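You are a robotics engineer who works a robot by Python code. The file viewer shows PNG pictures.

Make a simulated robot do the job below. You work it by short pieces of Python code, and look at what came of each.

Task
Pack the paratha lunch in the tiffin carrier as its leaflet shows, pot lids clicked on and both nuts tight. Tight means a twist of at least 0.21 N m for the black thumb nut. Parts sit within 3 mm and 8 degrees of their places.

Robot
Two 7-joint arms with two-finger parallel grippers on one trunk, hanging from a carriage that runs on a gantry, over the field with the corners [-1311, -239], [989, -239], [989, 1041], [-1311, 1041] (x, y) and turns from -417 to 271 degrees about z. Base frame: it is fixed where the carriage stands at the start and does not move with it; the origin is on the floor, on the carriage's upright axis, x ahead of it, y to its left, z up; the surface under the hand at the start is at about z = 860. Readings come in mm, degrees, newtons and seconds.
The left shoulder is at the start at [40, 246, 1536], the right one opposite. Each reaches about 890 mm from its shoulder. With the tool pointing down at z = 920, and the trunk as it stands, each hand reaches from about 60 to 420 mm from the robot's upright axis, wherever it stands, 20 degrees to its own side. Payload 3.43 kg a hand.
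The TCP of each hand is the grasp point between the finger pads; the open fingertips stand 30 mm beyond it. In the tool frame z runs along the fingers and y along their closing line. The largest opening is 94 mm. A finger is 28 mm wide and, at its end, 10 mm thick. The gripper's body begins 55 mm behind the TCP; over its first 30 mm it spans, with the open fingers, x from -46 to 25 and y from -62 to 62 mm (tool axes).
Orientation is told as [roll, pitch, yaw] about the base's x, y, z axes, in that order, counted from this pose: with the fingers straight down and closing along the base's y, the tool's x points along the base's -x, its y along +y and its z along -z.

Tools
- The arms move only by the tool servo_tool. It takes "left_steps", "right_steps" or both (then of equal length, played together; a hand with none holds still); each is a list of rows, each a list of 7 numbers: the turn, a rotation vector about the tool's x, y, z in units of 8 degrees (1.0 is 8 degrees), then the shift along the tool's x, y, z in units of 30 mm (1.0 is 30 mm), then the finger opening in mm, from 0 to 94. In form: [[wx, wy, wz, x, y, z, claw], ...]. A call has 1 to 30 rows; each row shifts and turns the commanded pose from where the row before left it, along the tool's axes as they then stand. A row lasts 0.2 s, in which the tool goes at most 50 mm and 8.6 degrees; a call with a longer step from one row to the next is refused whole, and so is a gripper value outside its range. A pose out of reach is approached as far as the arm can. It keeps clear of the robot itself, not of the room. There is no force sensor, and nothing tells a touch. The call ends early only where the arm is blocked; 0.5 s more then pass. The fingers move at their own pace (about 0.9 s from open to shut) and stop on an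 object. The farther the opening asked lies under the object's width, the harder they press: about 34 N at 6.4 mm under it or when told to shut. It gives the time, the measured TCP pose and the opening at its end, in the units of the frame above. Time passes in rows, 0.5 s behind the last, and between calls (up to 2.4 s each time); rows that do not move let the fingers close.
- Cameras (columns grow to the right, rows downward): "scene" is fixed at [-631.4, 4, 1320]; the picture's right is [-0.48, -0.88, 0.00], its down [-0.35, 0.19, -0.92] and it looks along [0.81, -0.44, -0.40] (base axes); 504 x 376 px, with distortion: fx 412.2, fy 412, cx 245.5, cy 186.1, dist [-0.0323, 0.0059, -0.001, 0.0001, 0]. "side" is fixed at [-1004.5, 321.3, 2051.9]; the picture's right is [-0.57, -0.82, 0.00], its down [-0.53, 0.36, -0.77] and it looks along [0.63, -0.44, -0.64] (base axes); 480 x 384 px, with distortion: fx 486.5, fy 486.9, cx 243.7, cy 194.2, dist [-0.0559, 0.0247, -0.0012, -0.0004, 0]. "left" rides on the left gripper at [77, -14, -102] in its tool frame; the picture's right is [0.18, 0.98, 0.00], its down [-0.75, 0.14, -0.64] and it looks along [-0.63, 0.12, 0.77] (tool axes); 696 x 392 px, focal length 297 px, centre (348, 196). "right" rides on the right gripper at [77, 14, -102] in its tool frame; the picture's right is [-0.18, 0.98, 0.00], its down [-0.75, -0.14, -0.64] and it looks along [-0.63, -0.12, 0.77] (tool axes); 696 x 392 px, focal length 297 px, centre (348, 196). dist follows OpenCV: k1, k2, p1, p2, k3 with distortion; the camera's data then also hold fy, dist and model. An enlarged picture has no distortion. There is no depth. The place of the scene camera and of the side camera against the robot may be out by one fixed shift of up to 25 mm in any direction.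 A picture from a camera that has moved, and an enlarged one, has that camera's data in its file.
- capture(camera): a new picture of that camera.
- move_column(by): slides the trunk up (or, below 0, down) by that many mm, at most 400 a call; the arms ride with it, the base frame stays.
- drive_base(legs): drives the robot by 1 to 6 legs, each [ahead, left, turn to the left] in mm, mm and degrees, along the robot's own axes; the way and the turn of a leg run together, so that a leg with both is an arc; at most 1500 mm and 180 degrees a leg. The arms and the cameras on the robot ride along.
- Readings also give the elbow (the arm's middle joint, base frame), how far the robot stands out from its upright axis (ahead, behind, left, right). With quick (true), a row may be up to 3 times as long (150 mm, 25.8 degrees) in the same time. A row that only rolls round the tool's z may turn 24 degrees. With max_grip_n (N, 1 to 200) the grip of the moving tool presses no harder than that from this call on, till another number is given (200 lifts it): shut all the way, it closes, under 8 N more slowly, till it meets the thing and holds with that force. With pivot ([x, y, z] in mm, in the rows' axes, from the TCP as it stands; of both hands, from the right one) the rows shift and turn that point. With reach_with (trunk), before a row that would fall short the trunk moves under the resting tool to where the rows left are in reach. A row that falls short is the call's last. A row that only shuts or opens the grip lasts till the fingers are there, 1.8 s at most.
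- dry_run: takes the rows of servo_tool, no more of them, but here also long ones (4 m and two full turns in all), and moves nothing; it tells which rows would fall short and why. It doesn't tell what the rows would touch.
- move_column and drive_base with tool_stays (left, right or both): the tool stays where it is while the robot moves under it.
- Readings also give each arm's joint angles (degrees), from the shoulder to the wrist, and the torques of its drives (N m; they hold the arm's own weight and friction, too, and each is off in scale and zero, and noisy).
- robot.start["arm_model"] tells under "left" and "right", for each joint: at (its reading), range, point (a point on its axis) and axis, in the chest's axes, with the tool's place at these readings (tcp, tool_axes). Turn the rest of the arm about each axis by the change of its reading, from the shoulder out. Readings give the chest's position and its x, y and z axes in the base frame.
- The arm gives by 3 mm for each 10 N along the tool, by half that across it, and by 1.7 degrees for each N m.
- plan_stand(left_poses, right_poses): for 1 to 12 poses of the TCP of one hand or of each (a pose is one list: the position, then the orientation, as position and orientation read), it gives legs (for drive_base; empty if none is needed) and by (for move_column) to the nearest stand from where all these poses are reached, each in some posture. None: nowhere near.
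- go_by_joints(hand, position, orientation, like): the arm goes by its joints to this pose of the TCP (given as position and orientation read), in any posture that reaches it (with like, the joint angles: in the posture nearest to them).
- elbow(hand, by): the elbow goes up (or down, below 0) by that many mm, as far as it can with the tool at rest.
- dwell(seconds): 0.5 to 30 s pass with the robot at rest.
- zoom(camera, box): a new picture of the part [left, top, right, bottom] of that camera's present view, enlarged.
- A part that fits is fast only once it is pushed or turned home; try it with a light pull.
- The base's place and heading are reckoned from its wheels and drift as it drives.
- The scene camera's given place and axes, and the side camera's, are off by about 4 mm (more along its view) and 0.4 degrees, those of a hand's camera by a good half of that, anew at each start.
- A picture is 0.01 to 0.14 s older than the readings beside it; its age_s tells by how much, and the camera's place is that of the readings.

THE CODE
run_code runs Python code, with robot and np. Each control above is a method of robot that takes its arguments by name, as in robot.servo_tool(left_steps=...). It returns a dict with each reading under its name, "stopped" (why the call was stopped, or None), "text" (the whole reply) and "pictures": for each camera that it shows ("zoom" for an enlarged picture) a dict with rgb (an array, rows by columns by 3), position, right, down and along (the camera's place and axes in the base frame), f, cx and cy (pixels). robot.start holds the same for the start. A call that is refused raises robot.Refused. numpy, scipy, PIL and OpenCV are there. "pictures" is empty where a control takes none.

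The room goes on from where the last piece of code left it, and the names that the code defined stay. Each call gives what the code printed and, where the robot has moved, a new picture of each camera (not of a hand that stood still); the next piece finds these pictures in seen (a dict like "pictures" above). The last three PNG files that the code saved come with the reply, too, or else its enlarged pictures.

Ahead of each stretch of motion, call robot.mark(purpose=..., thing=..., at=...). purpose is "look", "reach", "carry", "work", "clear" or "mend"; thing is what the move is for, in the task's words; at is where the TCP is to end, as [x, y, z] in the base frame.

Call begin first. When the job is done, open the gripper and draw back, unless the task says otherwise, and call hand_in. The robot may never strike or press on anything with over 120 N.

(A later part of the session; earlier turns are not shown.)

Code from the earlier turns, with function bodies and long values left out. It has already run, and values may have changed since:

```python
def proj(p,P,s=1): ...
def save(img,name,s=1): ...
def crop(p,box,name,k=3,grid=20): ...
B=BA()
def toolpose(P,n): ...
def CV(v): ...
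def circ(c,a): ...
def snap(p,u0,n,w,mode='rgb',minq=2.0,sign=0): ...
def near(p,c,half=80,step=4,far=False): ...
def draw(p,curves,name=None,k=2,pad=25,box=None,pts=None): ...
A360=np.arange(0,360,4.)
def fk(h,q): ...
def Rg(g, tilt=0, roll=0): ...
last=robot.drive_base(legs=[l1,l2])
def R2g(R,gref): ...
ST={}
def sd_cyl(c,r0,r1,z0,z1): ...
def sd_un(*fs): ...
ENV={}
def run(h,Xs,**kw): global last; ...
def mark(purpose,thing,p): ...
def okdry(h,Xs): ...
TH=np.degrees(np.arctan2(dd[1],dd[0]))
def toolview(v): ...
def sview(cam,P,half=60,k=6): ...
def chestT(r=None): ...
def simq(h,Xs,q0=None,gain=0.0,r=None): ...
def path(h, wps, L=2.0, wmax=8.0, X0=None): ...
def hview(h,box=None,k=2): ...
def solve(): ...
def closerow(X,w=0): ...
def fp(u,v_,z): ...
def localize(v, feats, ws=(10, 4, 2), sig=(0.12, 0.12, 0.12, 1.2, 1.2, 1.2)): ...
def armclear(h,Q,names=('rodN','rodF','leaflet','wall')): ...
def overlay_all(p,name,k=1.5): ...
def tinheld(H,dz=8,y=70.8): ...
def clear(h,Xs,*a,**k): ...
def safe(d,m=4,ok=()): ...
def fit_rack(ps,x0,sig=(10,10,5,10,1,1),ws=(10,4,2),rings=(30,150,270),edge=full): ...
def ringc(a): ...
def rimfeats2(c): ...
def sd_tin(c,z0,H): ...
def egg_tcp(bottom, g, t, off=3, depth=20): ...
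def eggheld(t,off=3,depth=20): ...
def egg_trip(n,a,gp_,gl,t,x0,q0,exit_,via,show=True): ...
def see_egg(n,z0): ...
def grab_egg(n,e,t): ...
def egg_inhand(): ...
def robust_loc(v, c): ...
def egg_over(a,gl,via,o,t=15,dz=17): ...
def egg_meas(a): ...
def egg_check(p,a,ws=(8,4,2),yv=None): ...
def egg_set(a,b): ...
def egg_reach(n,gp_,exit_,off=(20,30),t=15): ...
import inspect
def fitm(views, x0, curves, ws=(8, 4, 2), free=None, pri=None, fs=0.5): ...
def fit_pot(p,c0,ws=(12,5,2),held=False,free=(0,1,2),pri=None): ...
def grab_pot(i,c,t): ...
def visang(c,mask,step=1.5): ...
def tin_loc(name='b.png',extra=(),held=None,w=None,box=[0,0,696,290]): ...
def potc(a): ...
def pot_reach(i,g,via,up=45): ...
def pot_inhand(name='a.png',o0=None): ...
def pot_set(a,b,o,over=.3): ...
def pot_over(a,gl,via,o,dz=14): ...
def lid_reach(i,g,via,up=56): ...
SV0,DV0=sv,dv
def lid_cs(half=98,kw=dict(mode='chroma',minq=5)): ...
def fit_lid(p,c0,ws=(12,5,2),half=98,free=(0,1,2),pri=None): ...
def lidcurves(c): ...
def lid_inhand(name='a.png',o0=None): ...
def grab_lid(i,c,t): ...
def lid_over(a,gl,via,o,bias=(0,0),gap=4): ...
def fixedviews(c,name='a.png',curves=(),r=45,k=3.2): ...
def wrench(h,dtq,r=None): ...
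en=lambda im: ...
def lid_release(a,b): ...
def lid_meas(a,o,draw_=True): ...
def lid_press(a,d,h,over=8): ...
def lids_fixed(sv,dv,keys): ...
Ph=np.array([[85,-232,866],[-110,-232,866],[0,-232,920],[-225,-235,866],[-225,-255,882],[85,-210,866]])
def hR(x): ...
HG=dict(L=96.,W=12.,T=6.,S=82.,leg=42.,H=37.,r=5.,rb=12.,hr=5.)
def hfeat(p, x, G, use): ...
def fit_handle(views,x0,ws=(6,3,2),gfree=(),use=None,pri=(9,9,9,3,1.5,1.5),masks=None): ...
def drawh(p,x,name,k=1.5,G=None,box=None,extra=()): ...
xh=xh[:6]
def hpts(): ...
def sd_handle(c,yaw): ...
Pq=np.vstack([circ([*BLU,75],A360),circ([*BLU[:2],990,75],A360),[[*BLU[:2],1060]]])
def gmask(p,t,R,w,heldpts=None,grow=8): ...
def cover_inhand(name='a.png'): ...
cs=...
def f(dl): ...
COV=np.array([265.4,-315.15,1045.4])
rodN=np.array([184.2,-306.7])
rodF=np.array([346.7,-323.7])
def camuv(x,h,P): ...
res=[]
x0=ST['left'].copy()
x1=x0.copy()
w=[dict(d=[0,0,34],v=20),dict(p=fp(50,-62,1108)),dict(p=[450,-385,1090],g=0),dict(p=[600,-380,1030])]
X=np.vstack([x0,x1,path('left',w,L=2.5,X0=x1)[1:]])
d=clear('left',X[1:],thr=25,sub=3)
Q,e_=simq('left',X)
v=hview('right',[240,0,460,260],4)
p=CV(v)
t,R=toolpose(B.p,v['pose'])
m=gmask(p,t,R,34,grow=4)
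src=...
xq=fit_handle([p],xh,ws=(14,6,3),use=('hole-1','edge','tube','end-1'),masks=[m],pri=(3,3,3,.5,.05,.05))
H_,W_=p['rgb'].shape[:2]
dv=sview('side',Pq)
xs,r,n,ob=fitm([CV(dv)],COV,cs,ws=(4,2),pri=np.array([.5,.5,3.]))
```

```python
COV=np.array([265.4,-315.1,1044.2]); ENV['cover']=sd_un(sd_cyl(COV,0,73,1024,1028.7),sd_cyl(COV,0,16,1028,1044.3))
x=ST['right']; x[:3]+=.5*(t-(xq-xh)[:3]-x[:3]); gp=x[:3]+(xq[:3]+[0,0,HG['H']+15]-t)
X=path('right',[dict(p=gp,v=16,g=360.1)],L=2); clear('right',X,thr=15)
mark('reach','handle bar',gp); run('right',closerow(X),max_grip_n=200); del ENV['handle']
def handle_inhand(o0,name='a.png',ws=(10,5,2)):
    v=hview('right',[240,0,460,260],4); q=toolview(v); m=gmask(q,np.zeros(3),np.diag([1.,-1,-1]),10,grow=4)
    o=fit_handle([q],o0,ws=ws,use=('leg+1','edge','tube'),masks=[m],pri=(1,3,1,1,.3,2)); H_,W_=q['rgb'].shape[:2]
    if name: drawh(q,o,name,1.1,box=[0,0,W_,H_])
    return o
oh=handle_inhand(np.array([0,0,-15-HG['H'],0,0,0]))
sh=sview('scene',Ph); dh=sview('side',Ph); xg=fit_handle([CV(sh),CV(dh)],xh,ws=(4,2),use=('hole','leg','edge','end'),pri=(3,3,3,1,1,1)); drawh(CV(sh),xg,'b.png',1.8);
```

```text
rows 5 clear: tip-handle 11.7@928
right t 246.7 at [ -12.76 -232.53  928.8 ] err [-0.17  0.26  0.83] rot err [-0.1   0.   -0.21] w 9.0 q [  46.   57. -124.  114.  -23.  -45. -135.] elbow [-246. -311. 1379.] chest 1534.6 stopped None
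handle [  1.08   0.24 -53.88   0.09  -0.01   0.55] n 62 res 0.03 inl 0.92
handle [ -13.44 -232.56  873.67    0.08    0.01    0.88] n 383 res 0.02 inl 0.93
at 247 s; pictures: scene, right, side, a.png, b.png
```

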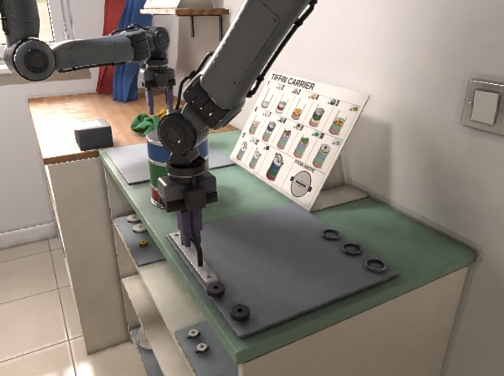

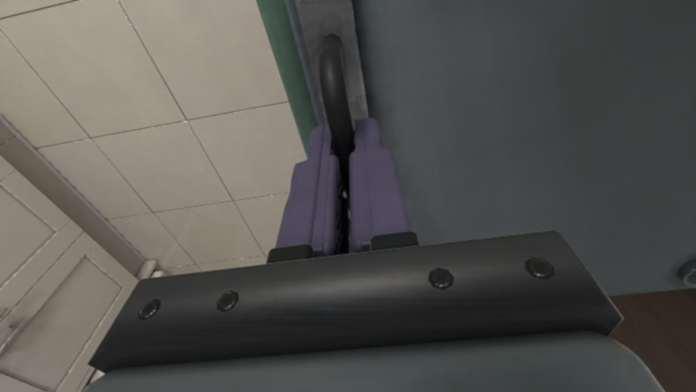

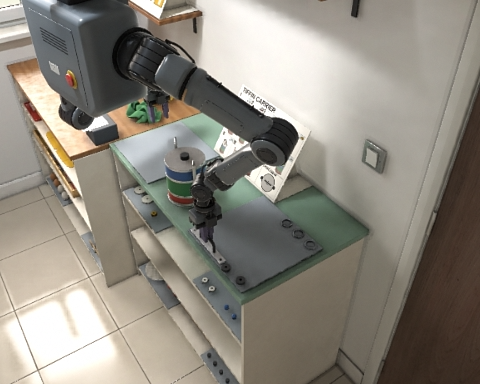

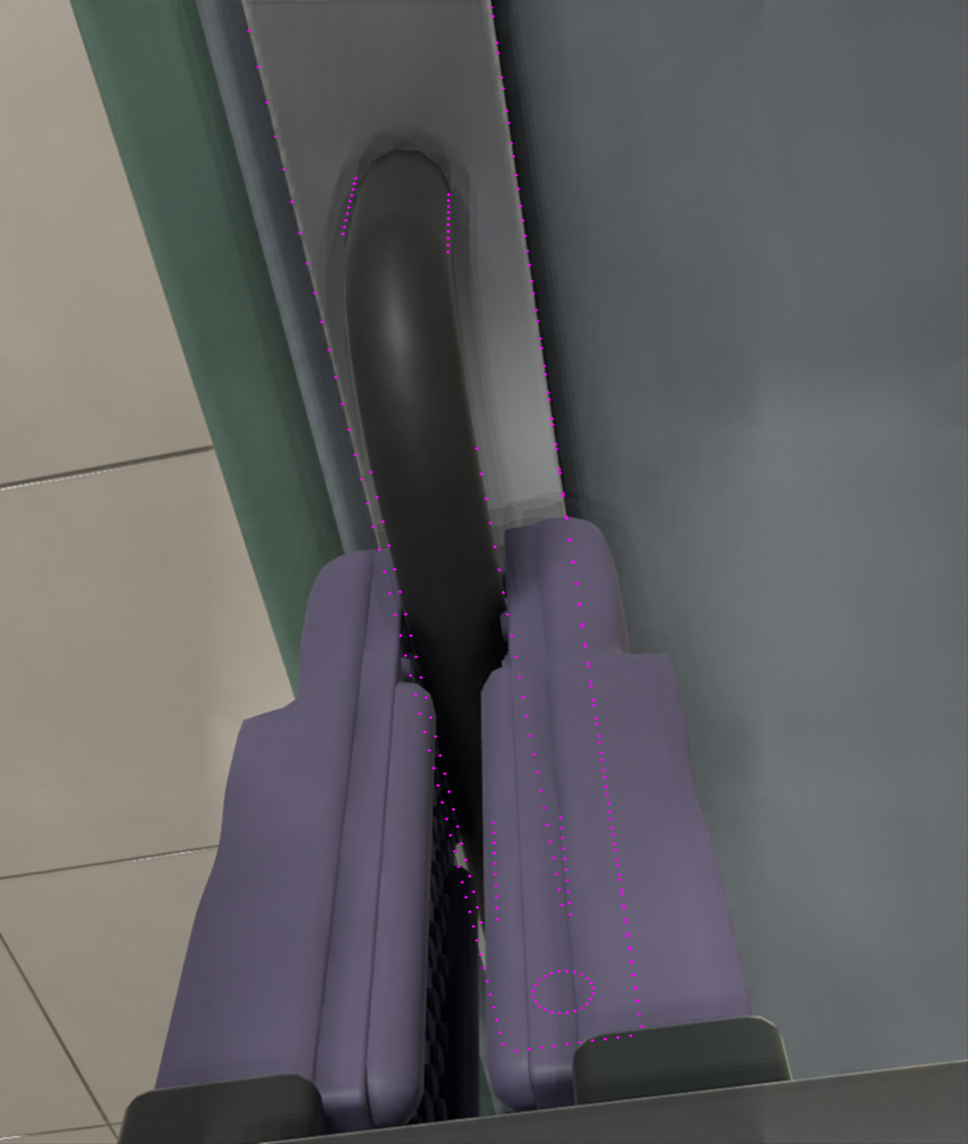

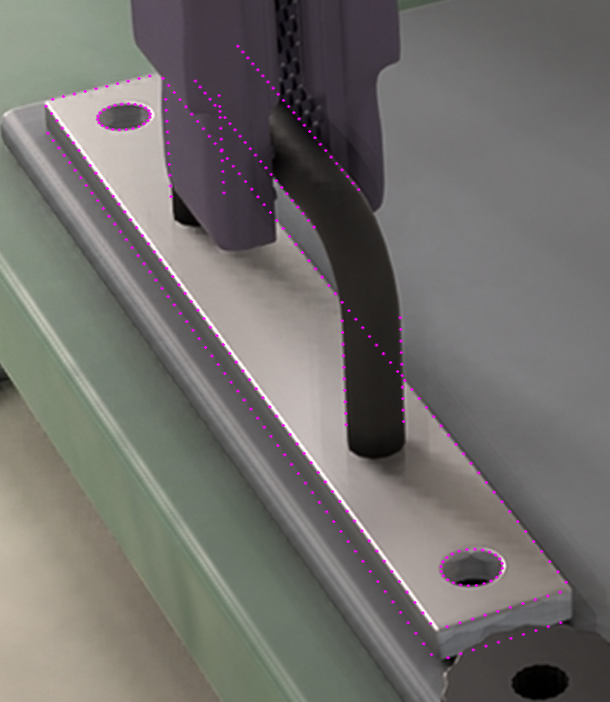

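```python
HH=np.array([[x,y,z] for x in np.arange(-94.8,95,3.16) for y in(-12,-6,0,6,12) for z in(53.9,59.9)])
mid=(rodN+rodF)/2; T=np.r_[mid+[.6,-1.0],1070.3+6+59.9]
w=[dict(d=[3,0,45],v=20),dict(p=[30,-290,1105],g=358,v=40),dict(p=[110,-318,1162],g=356,v=40),dict(p=T+[-15,0,26],g=360+TH,v=35),dict(p=T,v=12)]
X=path('right',w,L=2.5); d=clear('right',X,HH,thr=25,sub=3,skip=('table','trays'),wfix=10); Q,e_=simq('right',X); armclear('right',Q); print(e_.max(),np.round(Q.min(0)),np.round(Q.max(0)))
if safe(d,4) and okdry('right',X):
    mark('carry','handle bar',T-[0,0,32]); run('right',X)
    oh2=handle_inhand(oh,'c.png',ws=(5,2))
    Pr=np.array([[*(mid+(rodN-mid)*1.2),1025],[*(mid+(rodF-mid)*1.2),1025],[*(mid+(rodN-mid)*1.2),1125],[*(mid+(rodF-mid)*1.2),1125],[265,-280,1050],[265,-350,1050]]); sr=sview('scene',Pr); dr=sview('side',Pr)
    x=ST['right']; xe=np.r_[x[:3]+Rg(*x[3:6])@(oh2[:3]*[1,-1,-1]),x[3]-360+oh2[3],0,0]
    for v_,n,k in((sr,'a.png',2.2),(dr,'b.png',3.2)): drawh(CV(v_),xe,n,k,extra=[circ([*r_,1070.3,3],A360[::6]) for r_ in(rodN,rodF)]+[circ([*r_,1044.5,6],A360[::6]) for r_ in(rodN,rodF)])
```

```text
rows 18 clear: held-rodN 5.8@1136, held-rodF 5.8@1136, held-nut1 14.9@929
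forearm {} q end [  86.    7. -113.  119.  -71.  -15.  -54.] elbow [  42. -464. 1497.]
0.48872332449497796 [  46.    7. -124.  114.  -76.  -48. -135.] [  88.   62. -111.  141.  -23.  -14.  -52.]
right t 250.7 at [ 266.83 -317.48 1137.8 ] err [ 0.78 -1.28  1.6 ] rot err [-0.11 -0.09 -0.14] w 9.0 q [  88.    6. -115.  120.  -69.  -14.  -52.] elbow [  50. -463. 1509.] chest 1534.5 stopped None
handle [  0.8    0.19 -55.77   0.1    0.06  -0.01] n 57 res 0.13 inl 0.91
at 251 s; pictures: scene, right, side, c.png, a.png, b.png
```

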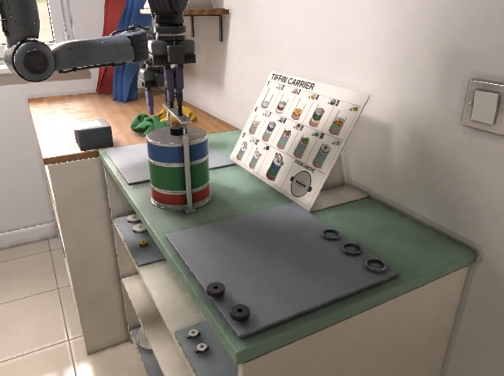

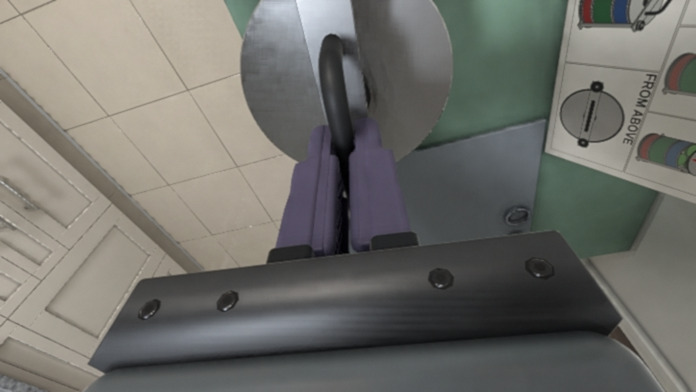

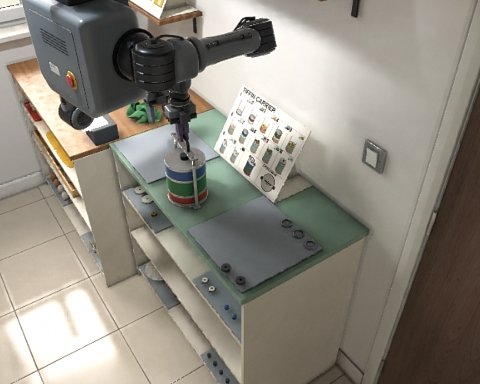

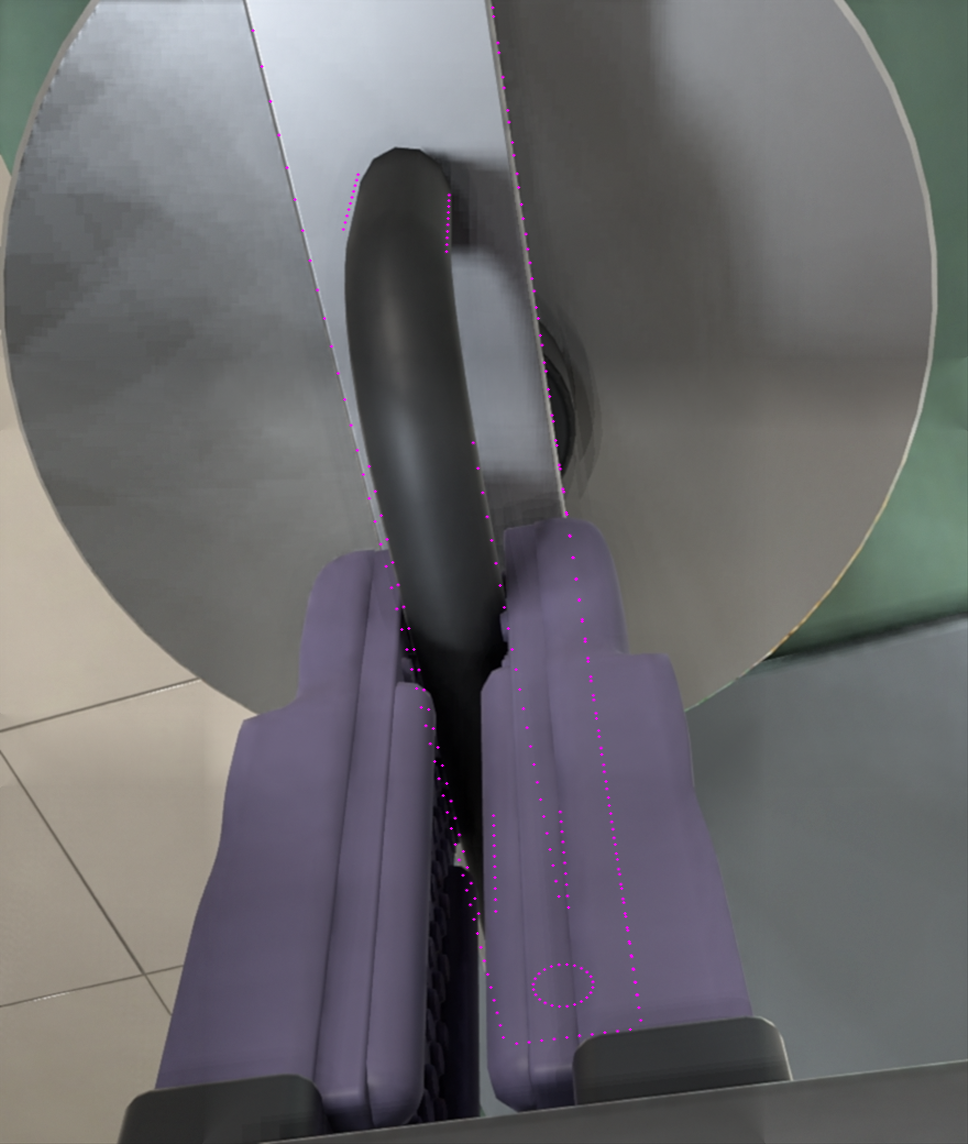

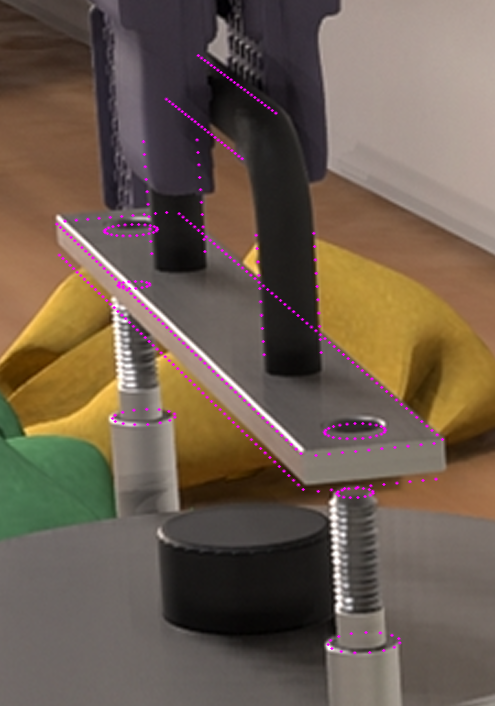

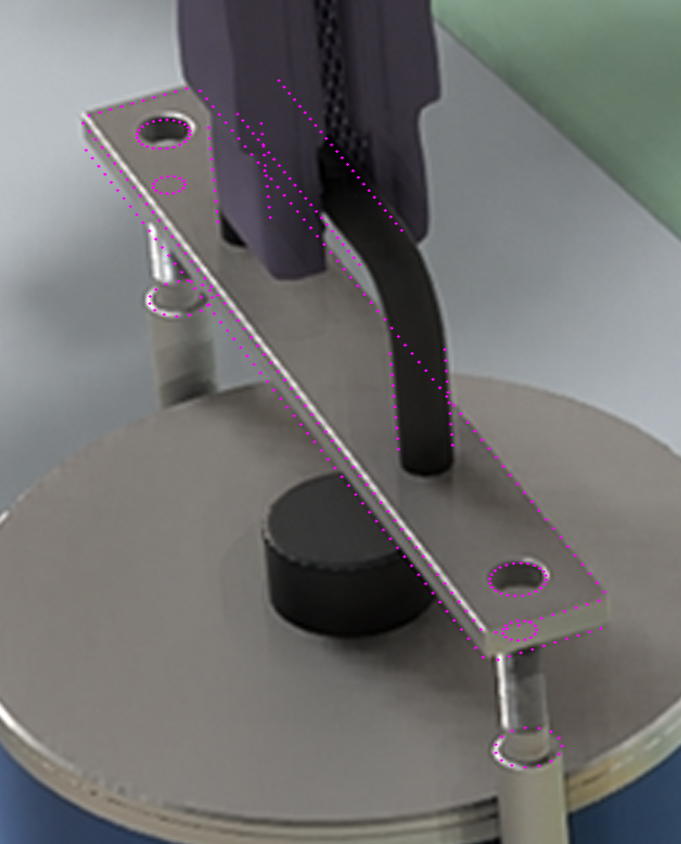

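```python
xa=fit_handle([CV(sr),CV(dr)],xe+[0,0,1,0,0,0],ws=(5,3,2),use=('hole','leg','edge','end'),pri=(3,3,3,1,.5,1))
def rod_lat(p,c,R,z0,z1,w=3):
    # lateral offset of a vertical cylinder from its two silhouettes
    d=np.r_[c-p['position'][:2]]; d/=np.linalg.norm(d); n3=np.array([d[1],-d[0],0]); zs=np.arange(z0,z1,.5); out=[]
    for s in(1,-1):
        P=np.array([[c[0],c[1],z] for z in zs])+s*R*n3; u0=proj(p,P); nn=proj(p,P+s*n3)-u0; k=np.linalg.norm(nn,axis=1).mean(); nn/=np.linalg.norm(nn,axis=1)[:,None]; o=[]
        for i in range(len(P)):
            uv=snap(p,u0[i:i+1],nn[i:i+1],w,minq=2)
            if len(uv): o.append((uv[0]-u0[i])@nn[i]/k)
        out.append(np.median(o) if o else np.nan)
    return np.round([(out[0]-out[1])/2,R+(out[0]+out[1])/2],2),np.round(n3[:2],2)
for nm,c_ in(('N',rodN),('F',rodF)):
    for v_ in(sr,dr,SV0,DV0): print(nm,rod_lat(CV(v_),c_,6,1032,1042),rod_lat(CV(v_),c_,4,1046.5,1050))
v=hview('right',[200,0,500,200],3); p=CV(v); t,R=toolpose(B.p,v['pose']); m=gmask(p,t,R,10,HH); c=np.r_[COV[:2],COV[2]-16.36,73.]
localize(v,[(c,visang(c,m),dict(minq=3))],ws=(10,5,2)); p=CV(v); t,R=toolpose(B.p,v['pose']); print('hand: bar centre',t+R@(oh*1)[:3]*[1,-1,-1] if 0 else t+R@(oh[:3]*[1,-1,-1]),R2g(R,354))
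print('holes',xa[:3]+hR(xa)@[82.05,0,0],xa[:3]-hR(xa)@[82.05,0,0],'rods',rodF,rodN)
for v_,n,k in((sr,'a.png',3),(dr,'b.png',4)): drawh(CV(v_),xa,n,k,extra=[circ([*r_,1070.3,3],A360[::6]) for r_ in(rodN,rodF)]+[circ([*r_,1044.5,6],A360[::6]) for r_ in(rodN,rodF)])
```

```text
handle [ 266.25 -316.08 1081.69   -6.22   -0.1     1.13] n 385 res 0.49 inl 0.6
N (array([-0.41,  6.05]), array([-0.34, -0.94])) (array([-0.41,  4.05]), array([-0.34, -0.94]))
N (array([-0.22,  5.93]), array([-0.46, -0.89])) (array([-0.29,  4.14]), array([-0.46, -0.89]))
N (array([-0.41,  6.05]), array([-0.34, -0.94])) (array([-0.41,  4.05]), array([-0.34, -0.94]))
N (array([-0.86,  6.57]), array([-0.46, -0.89])) (array([-0.29,  4.14]), array([-0.46, -0.89]))
F (array([-0.58,  6.05]), array([-0.31, -0.95])) (array([-0.37,  3.95]), array([-0.31, -0.95]))
F (array([-0.38,  5.47]), array([-0.42, -0.91])) (array([0.46, 4.91]), array([-0.42, -0.91]))
F (array([-0.63,  6.  ]), array([-0.31, -0.95])) (array([-0.47,  3.95]), array([-0.31, -0.95]))
F (array([-0.53,  5.92]), array([-0.42, -0.91])) (array([-0.61,  4.  ]), array([-0.42, -0.91]))
loc [-0.17  0.05 -0.   -0.42  2.14  1.65] n [123] res 0.32 tcp [ 266.56 -315.55 1138.39]
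hand: bar centre [ 267.65 -315.72 1084.52] [np.float64(353.8494312556646), np.float64(0.023518652454258243), np.float64(-0.3170111775766586)]
holes [ 347.82 -324.98 1081.84] [ 184.68 -307.19 1081.54] rods [ 346.7 -323.7] [ 184.2 -306.7]
at 251 s; pictures: a.png, b.png
```

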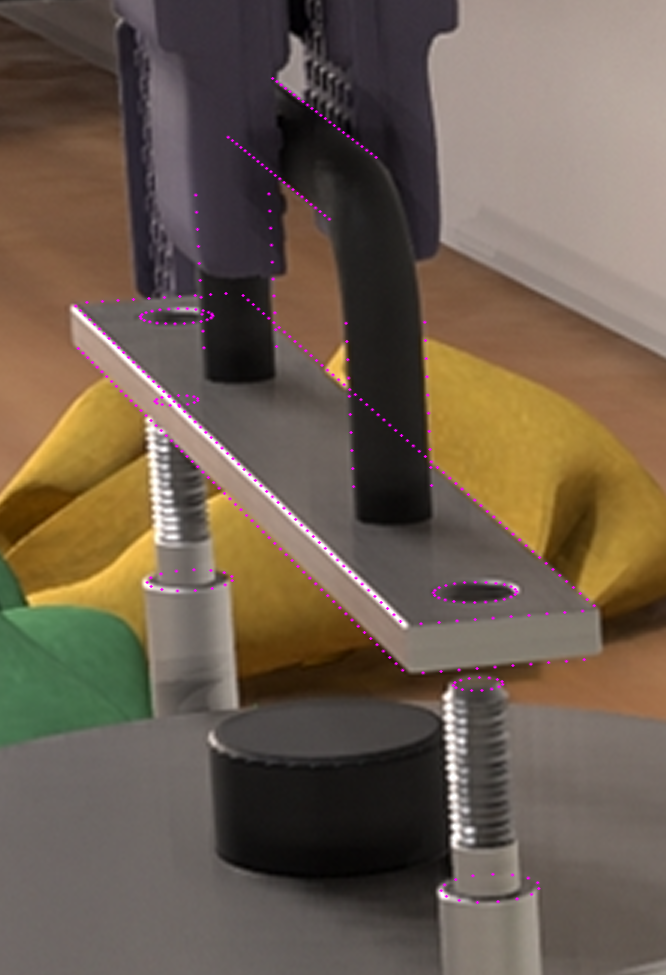

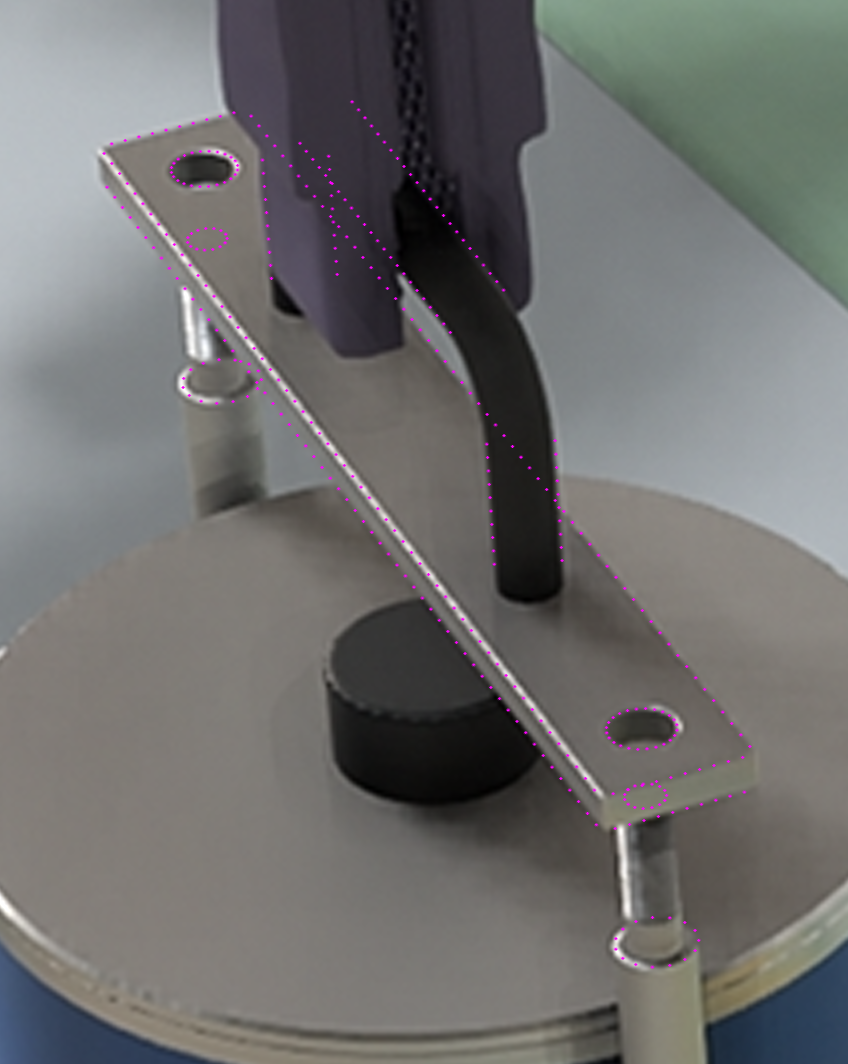

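```python
rodN=np.array([184.0,-306.25]); rodF=np.array([347.15,-323.3]); mid=(rodN+rodF)/2
g=ST['right'][3]
X=path('right',[dict(d=[-.75,1.05,-2.5],g=g+.2,v=2.5),dict(d=[0,0,-9.5],v=3.5)],L=1.2); run('right',X)
sr=sview('scene',Pr); dr=sview('side',Pr)
xb_=fit_handle([CV(sr),CV(dr)],np.r_[mid,xa[2]-12,-6,0,0.6],ws=(5,3,2),use=('leg','edge','end'),pri=(3,3,3,1,.5,1))
for v_,n,k in((sr,'a.png',3),(dr,'b.png',4)):
    p=CV(v_); uv=proj(p,Pr); H_,W_=p['rgb'].shape[:2]; box=[max(0,int(uv[:,0].min()-10)),max(0,int(uv[:,1].min())),min(W_,int(uv[:,0].max()+20)),min(H_,int(uv[:,1].max()))]; save(crop(p,box,None,k),n)
```

```text
right t 252.0 at [ 265.43 -315.78 1125.  ] err [ 0.13 -0.63  0.8 ] rot err [-0.02 -0.2   0.06] w 9.0 q [  87.    6. -116.  119.  -68.  -15.  -54.] elbow [  47. -463. 1500.] chest 1534.5 stopped None
handle [ 264.75 -315.15 1070.46   -5.76   -0.08    1.17] n 295 res 0.47 inl 0.55
at 252 s; pictures: scene, right, side, a.png, b.png
```

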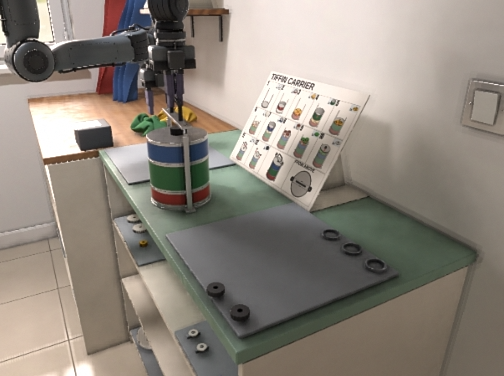

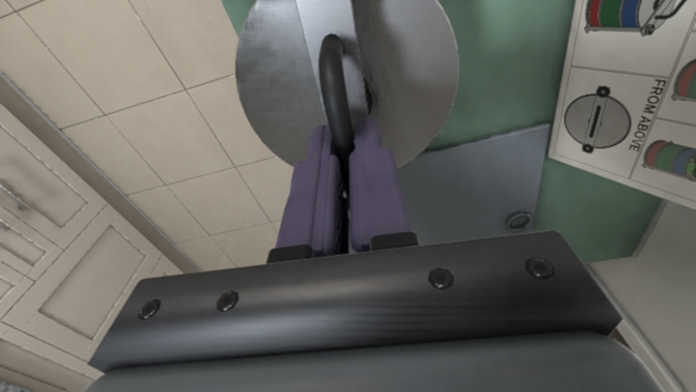

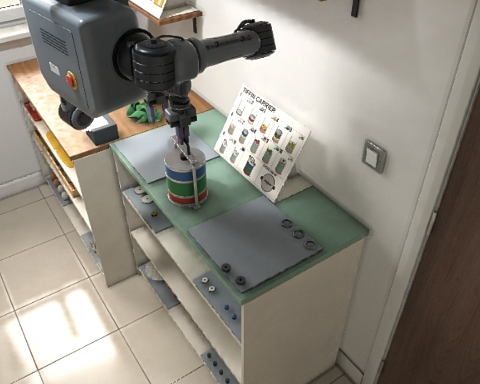

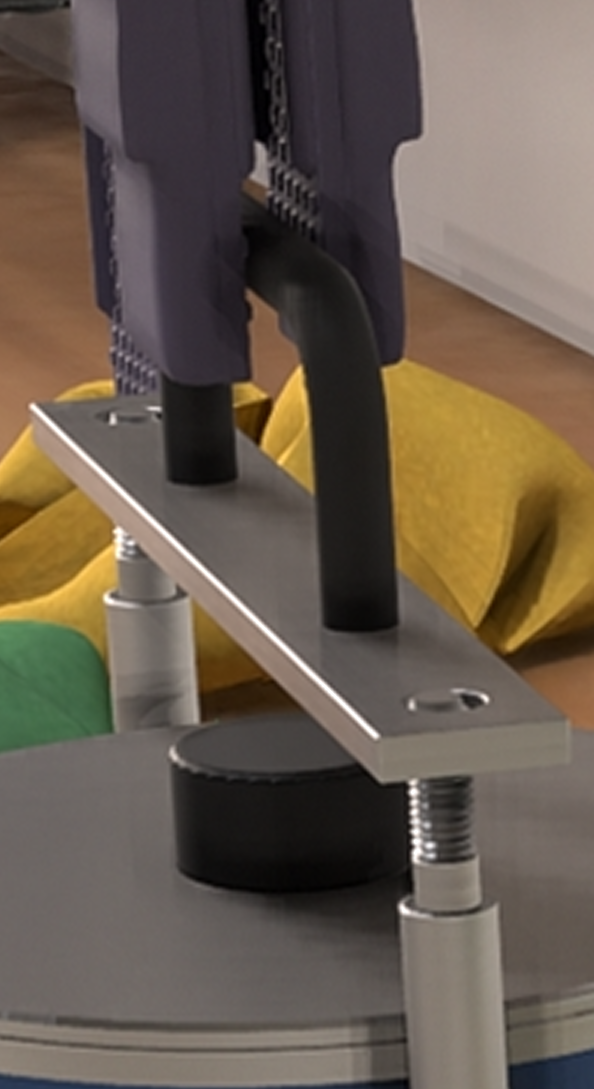

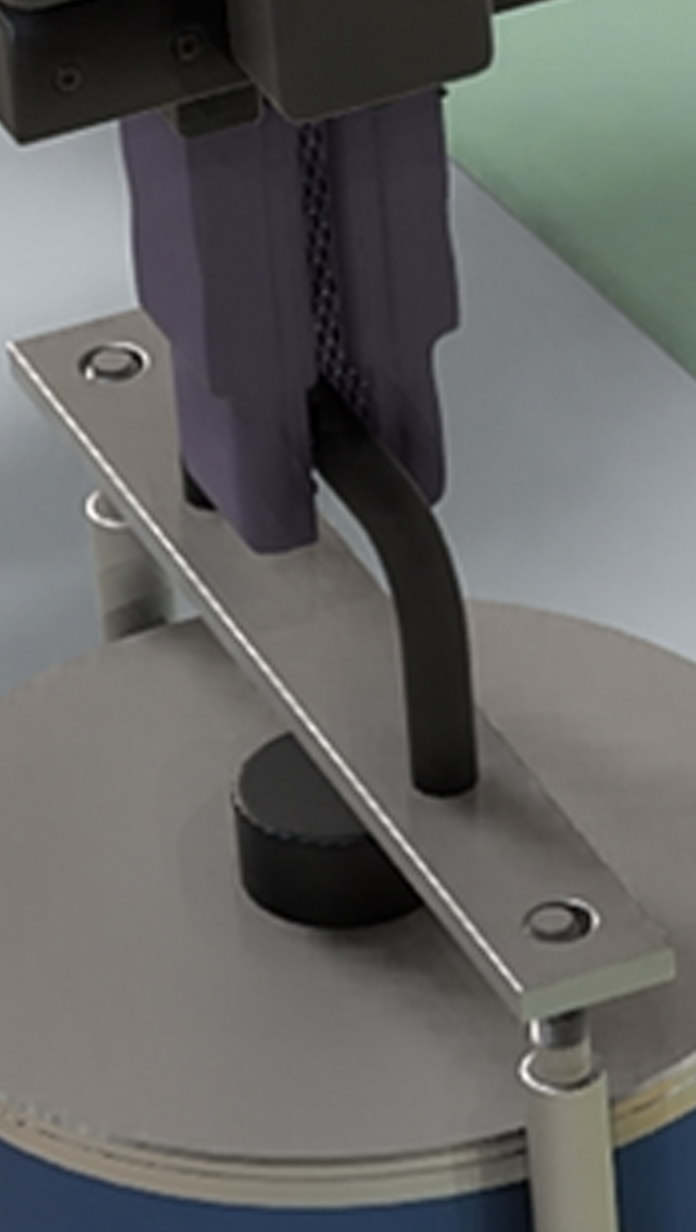

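```python
X=path('right',[dict(d=[.35,.35,-15],v=7),dict(d=[0,0,-5.4],v=4)],L=1.2); run('right',closerow(X,42))
sr=sview('scene',Pr); dr=sview('side',Pr)
xb_=fit_handle([CV(sr),CV(dr)],np.r_[mid,1050.5,-6,0,0.6],ws=(5,3,2),use=('leg','edge','end'),pri=(3,3,3,1,.5,1))
for v_,n,k in((sr,'a.png',3),(dr,'b.png',4)):
    p=CV(v_); uv=proj(p,Pr); H_,W_=p['rgb'].shape[:2]; box=[max(0,int(uv[:,0].min()-10)),max(0,int(uv[:,1].min()+40)),min(W_,int(uv[:,0].max()+20)),min(H_,int(uv[:,1].max()))]; save(crop(p,box,None,k),n)
```

```text
right t 253.6 at [ 265.03 -315.58 1105.2 ] err [-0.62 -0.78  1.4 ] rot err [-0.01 -0.1   0.06] w 41.9 q [  84.    6. -118.  116.  -67.  -17.  -56.] elbow [  49. -459. 1487.] chest 1534.5 stopped None
handle [ 264.46 -314.02 1051.31   -5.58   -0.17    1.17] n 277 res 0.49 inl 0.6
at 254 s; pictures: scene, right, side, a.png, b.png
```

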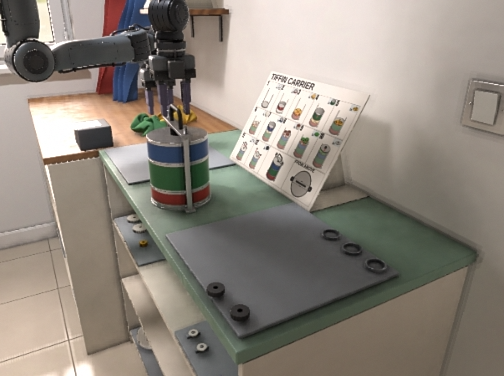

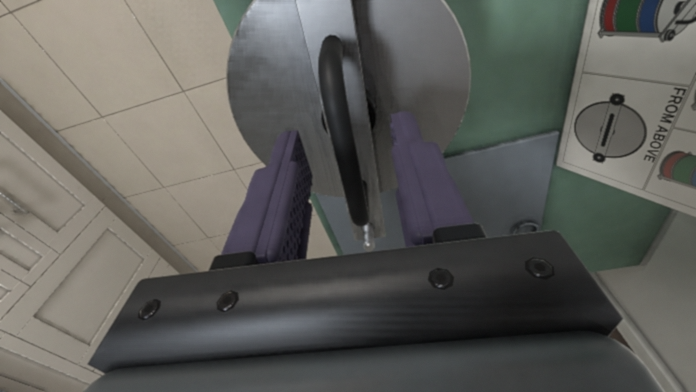

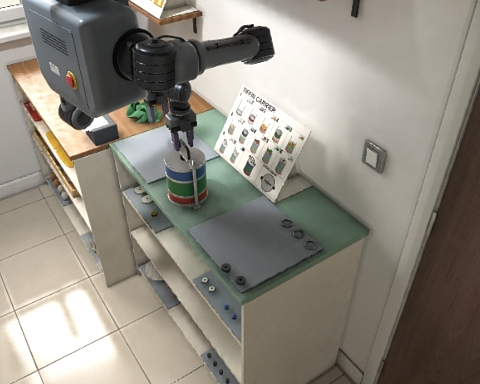

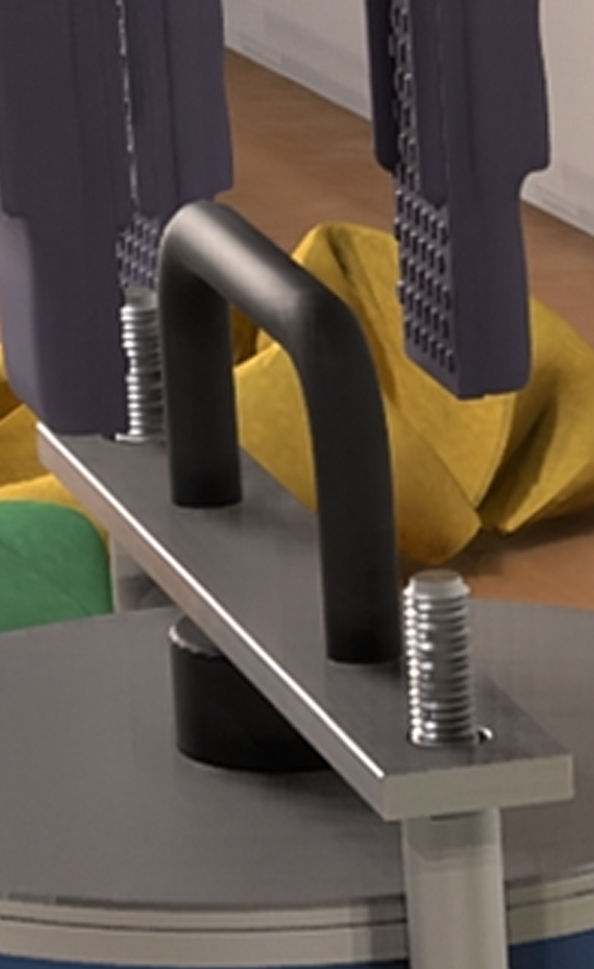

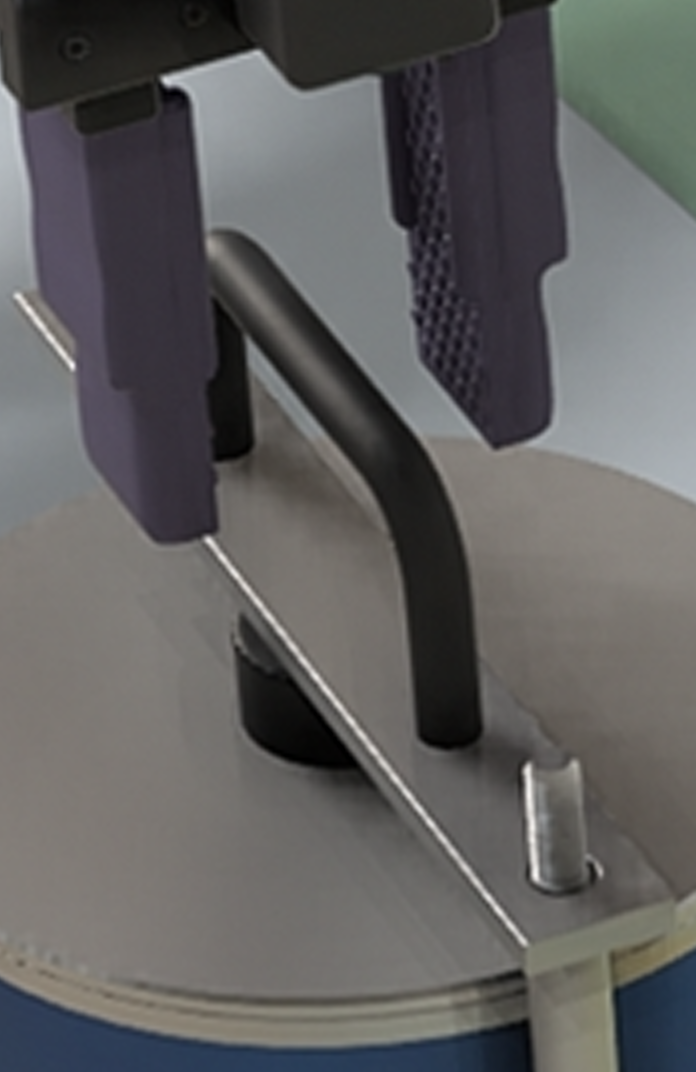

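```python
HND=np.r_[mid,1050.5]; ENV['handle']=sd_handle(HND,TH)
Pn=np.array([[-120,-226,866],[-225,-235,866],[-137,-205,885],[-206,-255,885]]); sn=sview('scene',Pn); dn=sview('side',Pn)
ncs=[(lambda x:[*x[:3],x[3]],lambda p,c:np.arange(0,360,8.),dict(sign=1,minq=1),1),(lambda x:[*x[:3],x[4]],lambda p,c:near(p,c,88,2,far=True),dict(sign=1,minq=2),.4),(lambda x:[x[0],x[1],x[2]-x[5],x[4]],lambda p,c:np.r_[near(p,c,20,2)+62,near(p,c,20,2)-62],dict(sign=1,minq=1),.4)]
NT={}
for i in(1,2):
    x,r,n,ob=fitm([CV(sn),CV(dn)],[*B.p['nut%d'%i],4,14.8,9],ncs,ws=(5,3,2)); print(x,r,n); NT[i]=x[:3]
p=CV(sn); q=dict(p); q['rgb']=np.clip(p['rgb'].astype(float)*2,0,255).astype(np.uint8)
draw(q,[circ(c_[0](x),A360) for c_ in ncs]+[circ([x[0],x[1],866.7,7],A360)],'a.png',k=6)
w=[dict(d=[0,0,36],v=18),dict(p=[130,-335,1135],v=40),dict(p=[-50,-290,1040]),dict(p=NT[1]+[15,-10,100],g=360),dict(p=NT[1]+[0,0,55],v=25)]
X=path('right',w,L=2.5); d=clear('right',X,thr=25,sub=2); Q,e_=simq('right',X); armclear('right',Q); print(e_.max(),np.round(Q.min(0)),np.round(Q.max(0)),okdry('right',X))
for r_ in(rodN,rodF):
    X2=path('right',[dict(p=NT[1]+[0,0,20]),dict(d=[0,0,50]),dict(p=[-20,-300,1070]),dict(p=[*(rodN+[-60,-10]),1140]),dict(p=[*r_,1135]),dict(p=[*r_,1095])],X0=X[-1]); Q2,e_=simq('right',X2,Q[-1]); print(e_.max().round(1),np.round(Q2.min(0)),np.round(Q2.max(0)),np.round(Q2[-1]))
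print(last["right joints allow a turn about the tool's z of"])
```

```text
[-137.82 -225.73  881.81    4.28   14.59    9.05] 0.1 [45, 86, 40, 45, 89, 42]
[-207.12 -234.68  882.14    4.29   14.52    9.28] 0.19 [45, 87, 38, 45, 89, 39]
rows 17 clear: tip-handle 15.3@1137, fin-handle 21.5@1106
forearm {} q end [  47.   75. -129.  113.  -10.  -32. -155.] elbow [-307. -250. 1445.]
0.5447298207767 [  47.    6. -130.  113.  -68.  -39. -155.] [  90.   80. -116.  135.  -10.  -15.  -54.] True
0.6 [  45.   22. -129.  110.  -75.  -40. -155.] [  81.   79. -114.  138.   -9.  -25.  -65.] [  77.   22. -116.  126.  -72.  -28.  -67.]
0.5 [  45.   -4. -129.  100.  -75.  -40. -155.] [  84.   79. -110.  138.   -9.  -12.  -61.] [  79.   -4. -112.  100.  -70.  -14.  -66.]
[230.0, -130.0]
at 254 s; pictures: scene, side, a.png
```

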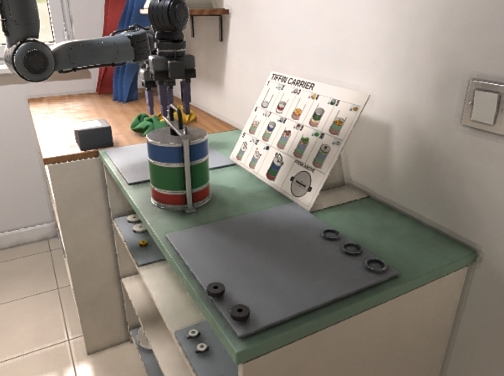

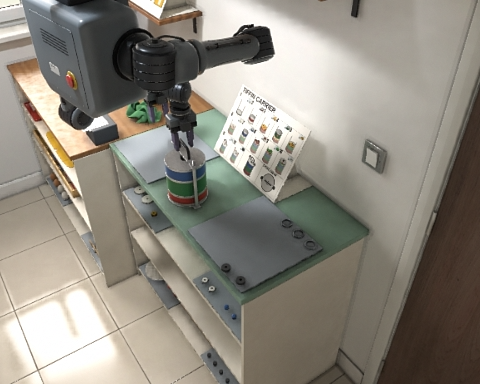

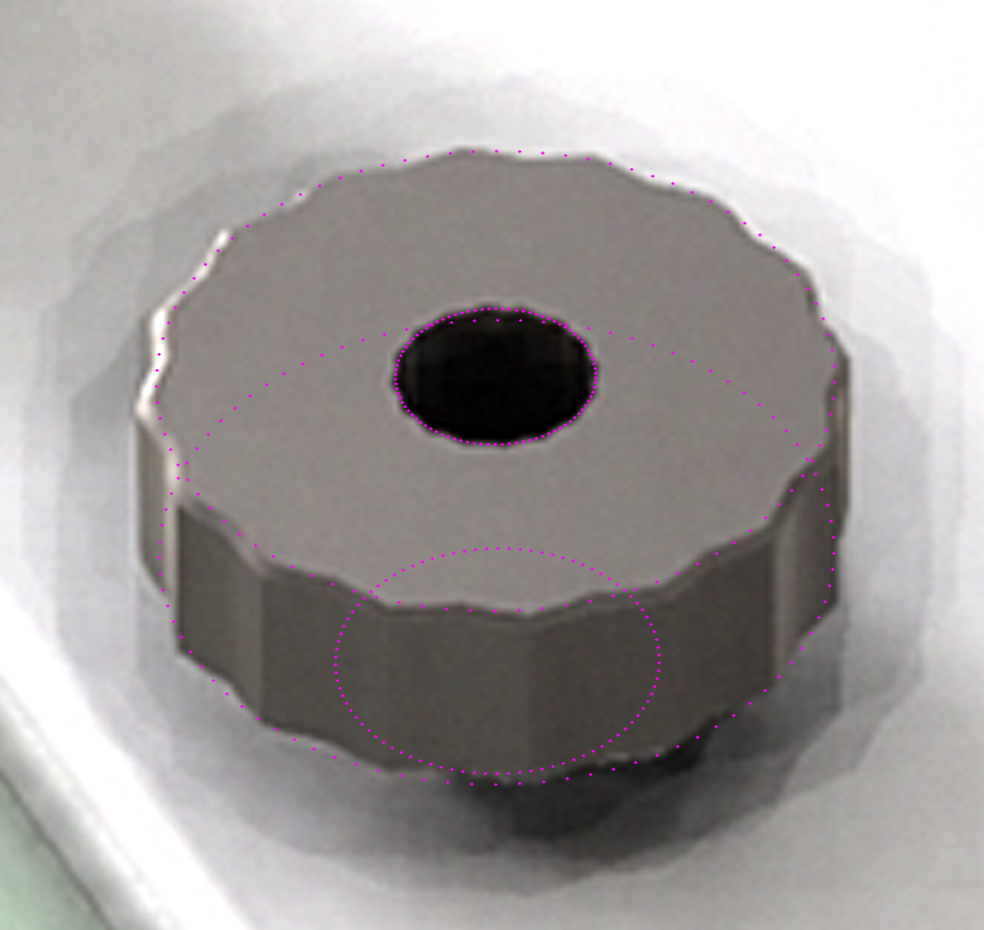

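```python
NT={1:np.array([-137.6,-225.8,881.7]),2:np.array([-206.7,-234.9,881.7])}
def fit_nut(p,c0,ws=(10,5,2),half=85,pri=None):
    cs=[(lambda x:[*x[:3],4.28],lambda p,c:np.arange(0,360,6.),dict(sign=1,minq=1),1),(lambda x:[*x[:3],14.62],lambda p,c:near(p,c,half,2,far=True),dict(minq=2),.35)]
    x,r,n,ob=fitm([p],c0,cs,ws=ws,pri=pri,fs=.8); print('nut',x,'res',r,n); return x
def nutcurves(c): return [circ([*c[:3],4.28],A360[::3]),circ([*c[:3],14.62],A360),circ([c[0],c[1],c[2]-9,14.62],A360)]
def nut_reach(i,g,first,w0=44):
    w=first+[dict(p=NT[i]+[15,-10,100],g=g),dict(p=NT[i]+[0,0,52],v=25)]
    X=path('right',w,L=2.5); X[7:,6]=w0 if abs(w0-X[0,6])>3 else X[0,6]
    d=clear('right',X,thr=15,sub=2); Q,e=simq('right',X); armclear('right',Q)
    if not(safe(d,2) and okdry('right',X)): return
    mark('reach','black thumb nut',NT[i]+[0,0,20]); run('right',X)
    v=hview('right',[290,70,410,170],6); p=CV(v); t,R=toolpose(B.p,v['pose']); c=fit_nut(p,NT[i],ws=(25,10,3),pri=np.array([9,9,.15])); print('off',c-NT[i],'tcp',t-ST['right'][:3])
    H_,W_=p['rgb'].shape[:2]; draw(p,nutcurves(c),'b.png',k=1.5,box=[0,0,W_,H_]); nut_reach.v=v; return c,t
c,t=nut_reach(1,348,[dict(d=[0,0,36],v=18),dict(p=[130,-335,1135],v=40),dict(p=[-50,-290,1040],g=350)])
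```

```text
rows 17 clear: 
forearm {} q end [  45.   75. -128.  112.  -10.  -32. -143.] elbow [-306. -250. 1443.]
right t 257.3 at [-137.05 -227.2   936.2 ] err [ 0.55 -1.4   2.5 ] rot err [0.08 0.39 0.29] w 41.9 q [  42.   75. -124.  112.  -11.  -33. -144.] elbow [-309. -243. 1440.] chest 1537.6 stopped None
nut [-135.67 -227.73  884.78] res 0.57 [59, 54]
off [ 1.93 -1.93  3.08] tcp [ 0.3  -1.77  1.56]
at 257 s; pictures: scene, right, side, b.png
```

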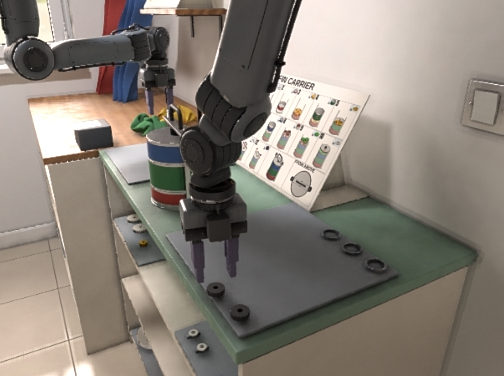

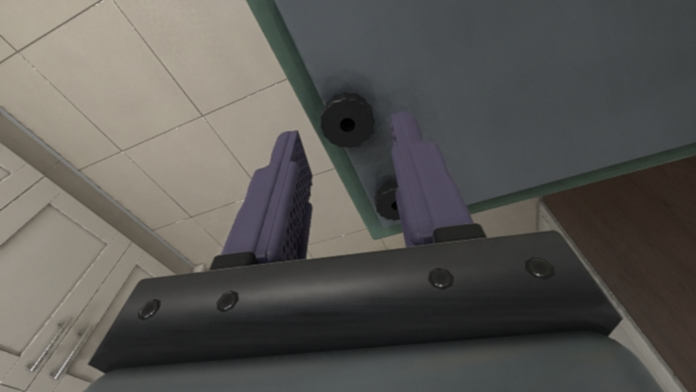

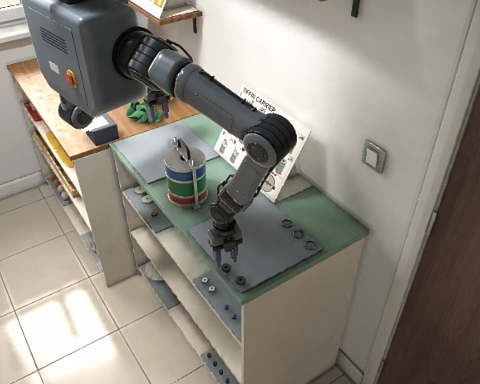

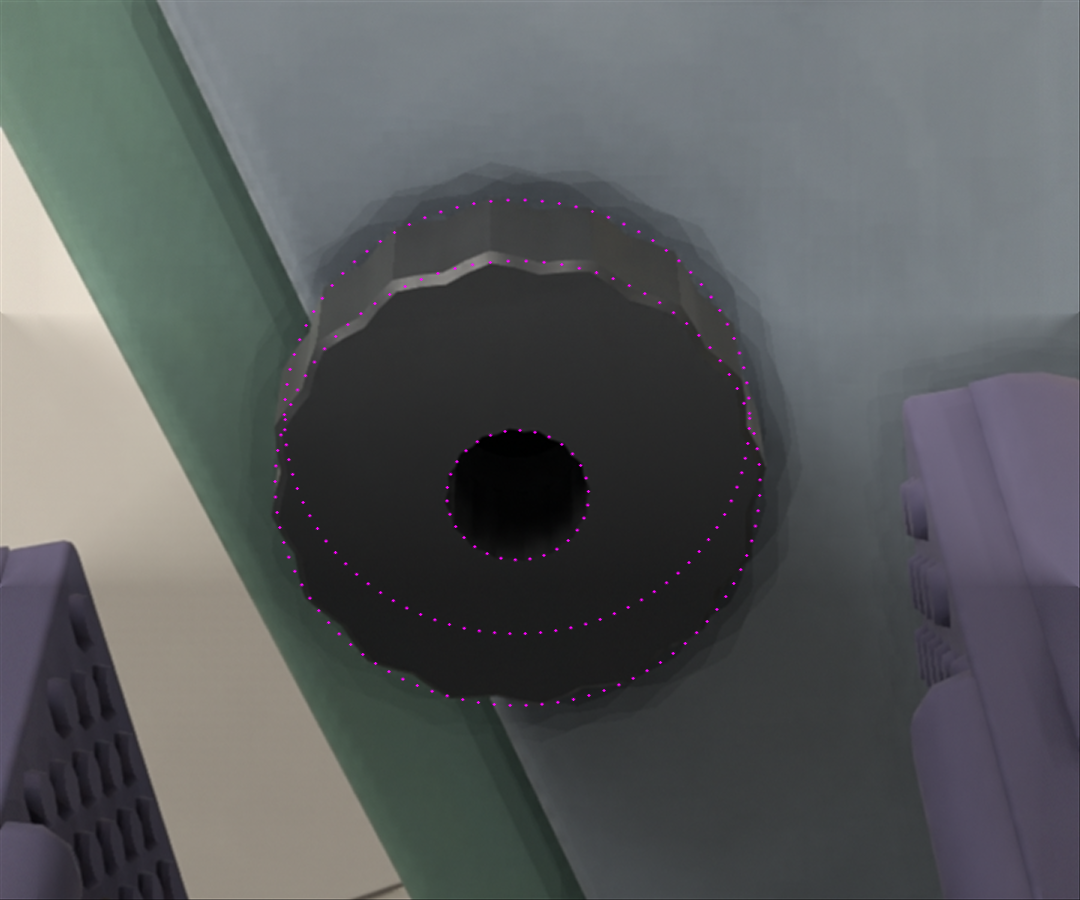

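```python
def hole_ray(p,c0,z,r=4.28,ws=(25,10,3)):
    x,rr,n,ob=fitm([p],[c0[0],c0[1],z,r],[(lambda x:x,lambda p,c:np.arange(0,360,6.),dict(sign=1,minq=1),1)],ws=ws,free=(0,1,3),fs=.8); return x,rr,n
p=CV(nut_reach.v); R=toolpose(B.p,nut_reach.v['pose'])[1]
def tipfit(t,R,w,name='a.png',cam='scene'):
    P_=np.array([t+R@[sx*20,sy*(w/2+16),z] for sx in(-1,1) for sy in(-1,1) for z in(0,40)]); v=sview(cam,P_); q=CV(v)
    # bottom edges of the inner faces and the pads' vertical edges
    E=[]
    for sy in(-1,1):
        E.append(np.array([t+R@[x,sy*(w/2+.3),30] for x in np.arange(-12,12.1,2)])); E.append(np.array([t+R@[-13.3,sy*y,30] for y in np.arange(w/2+1,w/2+9,1.5)]))
        E.append(np.array([t+R@[-13.6,sy*(w/2+.3),z] for z in np.arange(10,30,2)]))
    draw(q,E,name,k=5,pad=20); return v
for dz in(0,):
    x,rr,n=hole_ray(p,c,881.7+1.2,ws=(25,6,3)); print(x,rr,n); tt=t+(NT[1]-x[:3]); print('tcp if z is',tt)
v=tipfit(tt,R,42)
```

```text
[-136.56 -227.35  882.9     4.32] 0.63 [60]
tcp if z is [-138.34 -226.02  934.06]
at 257 s; pictures: a.png
```

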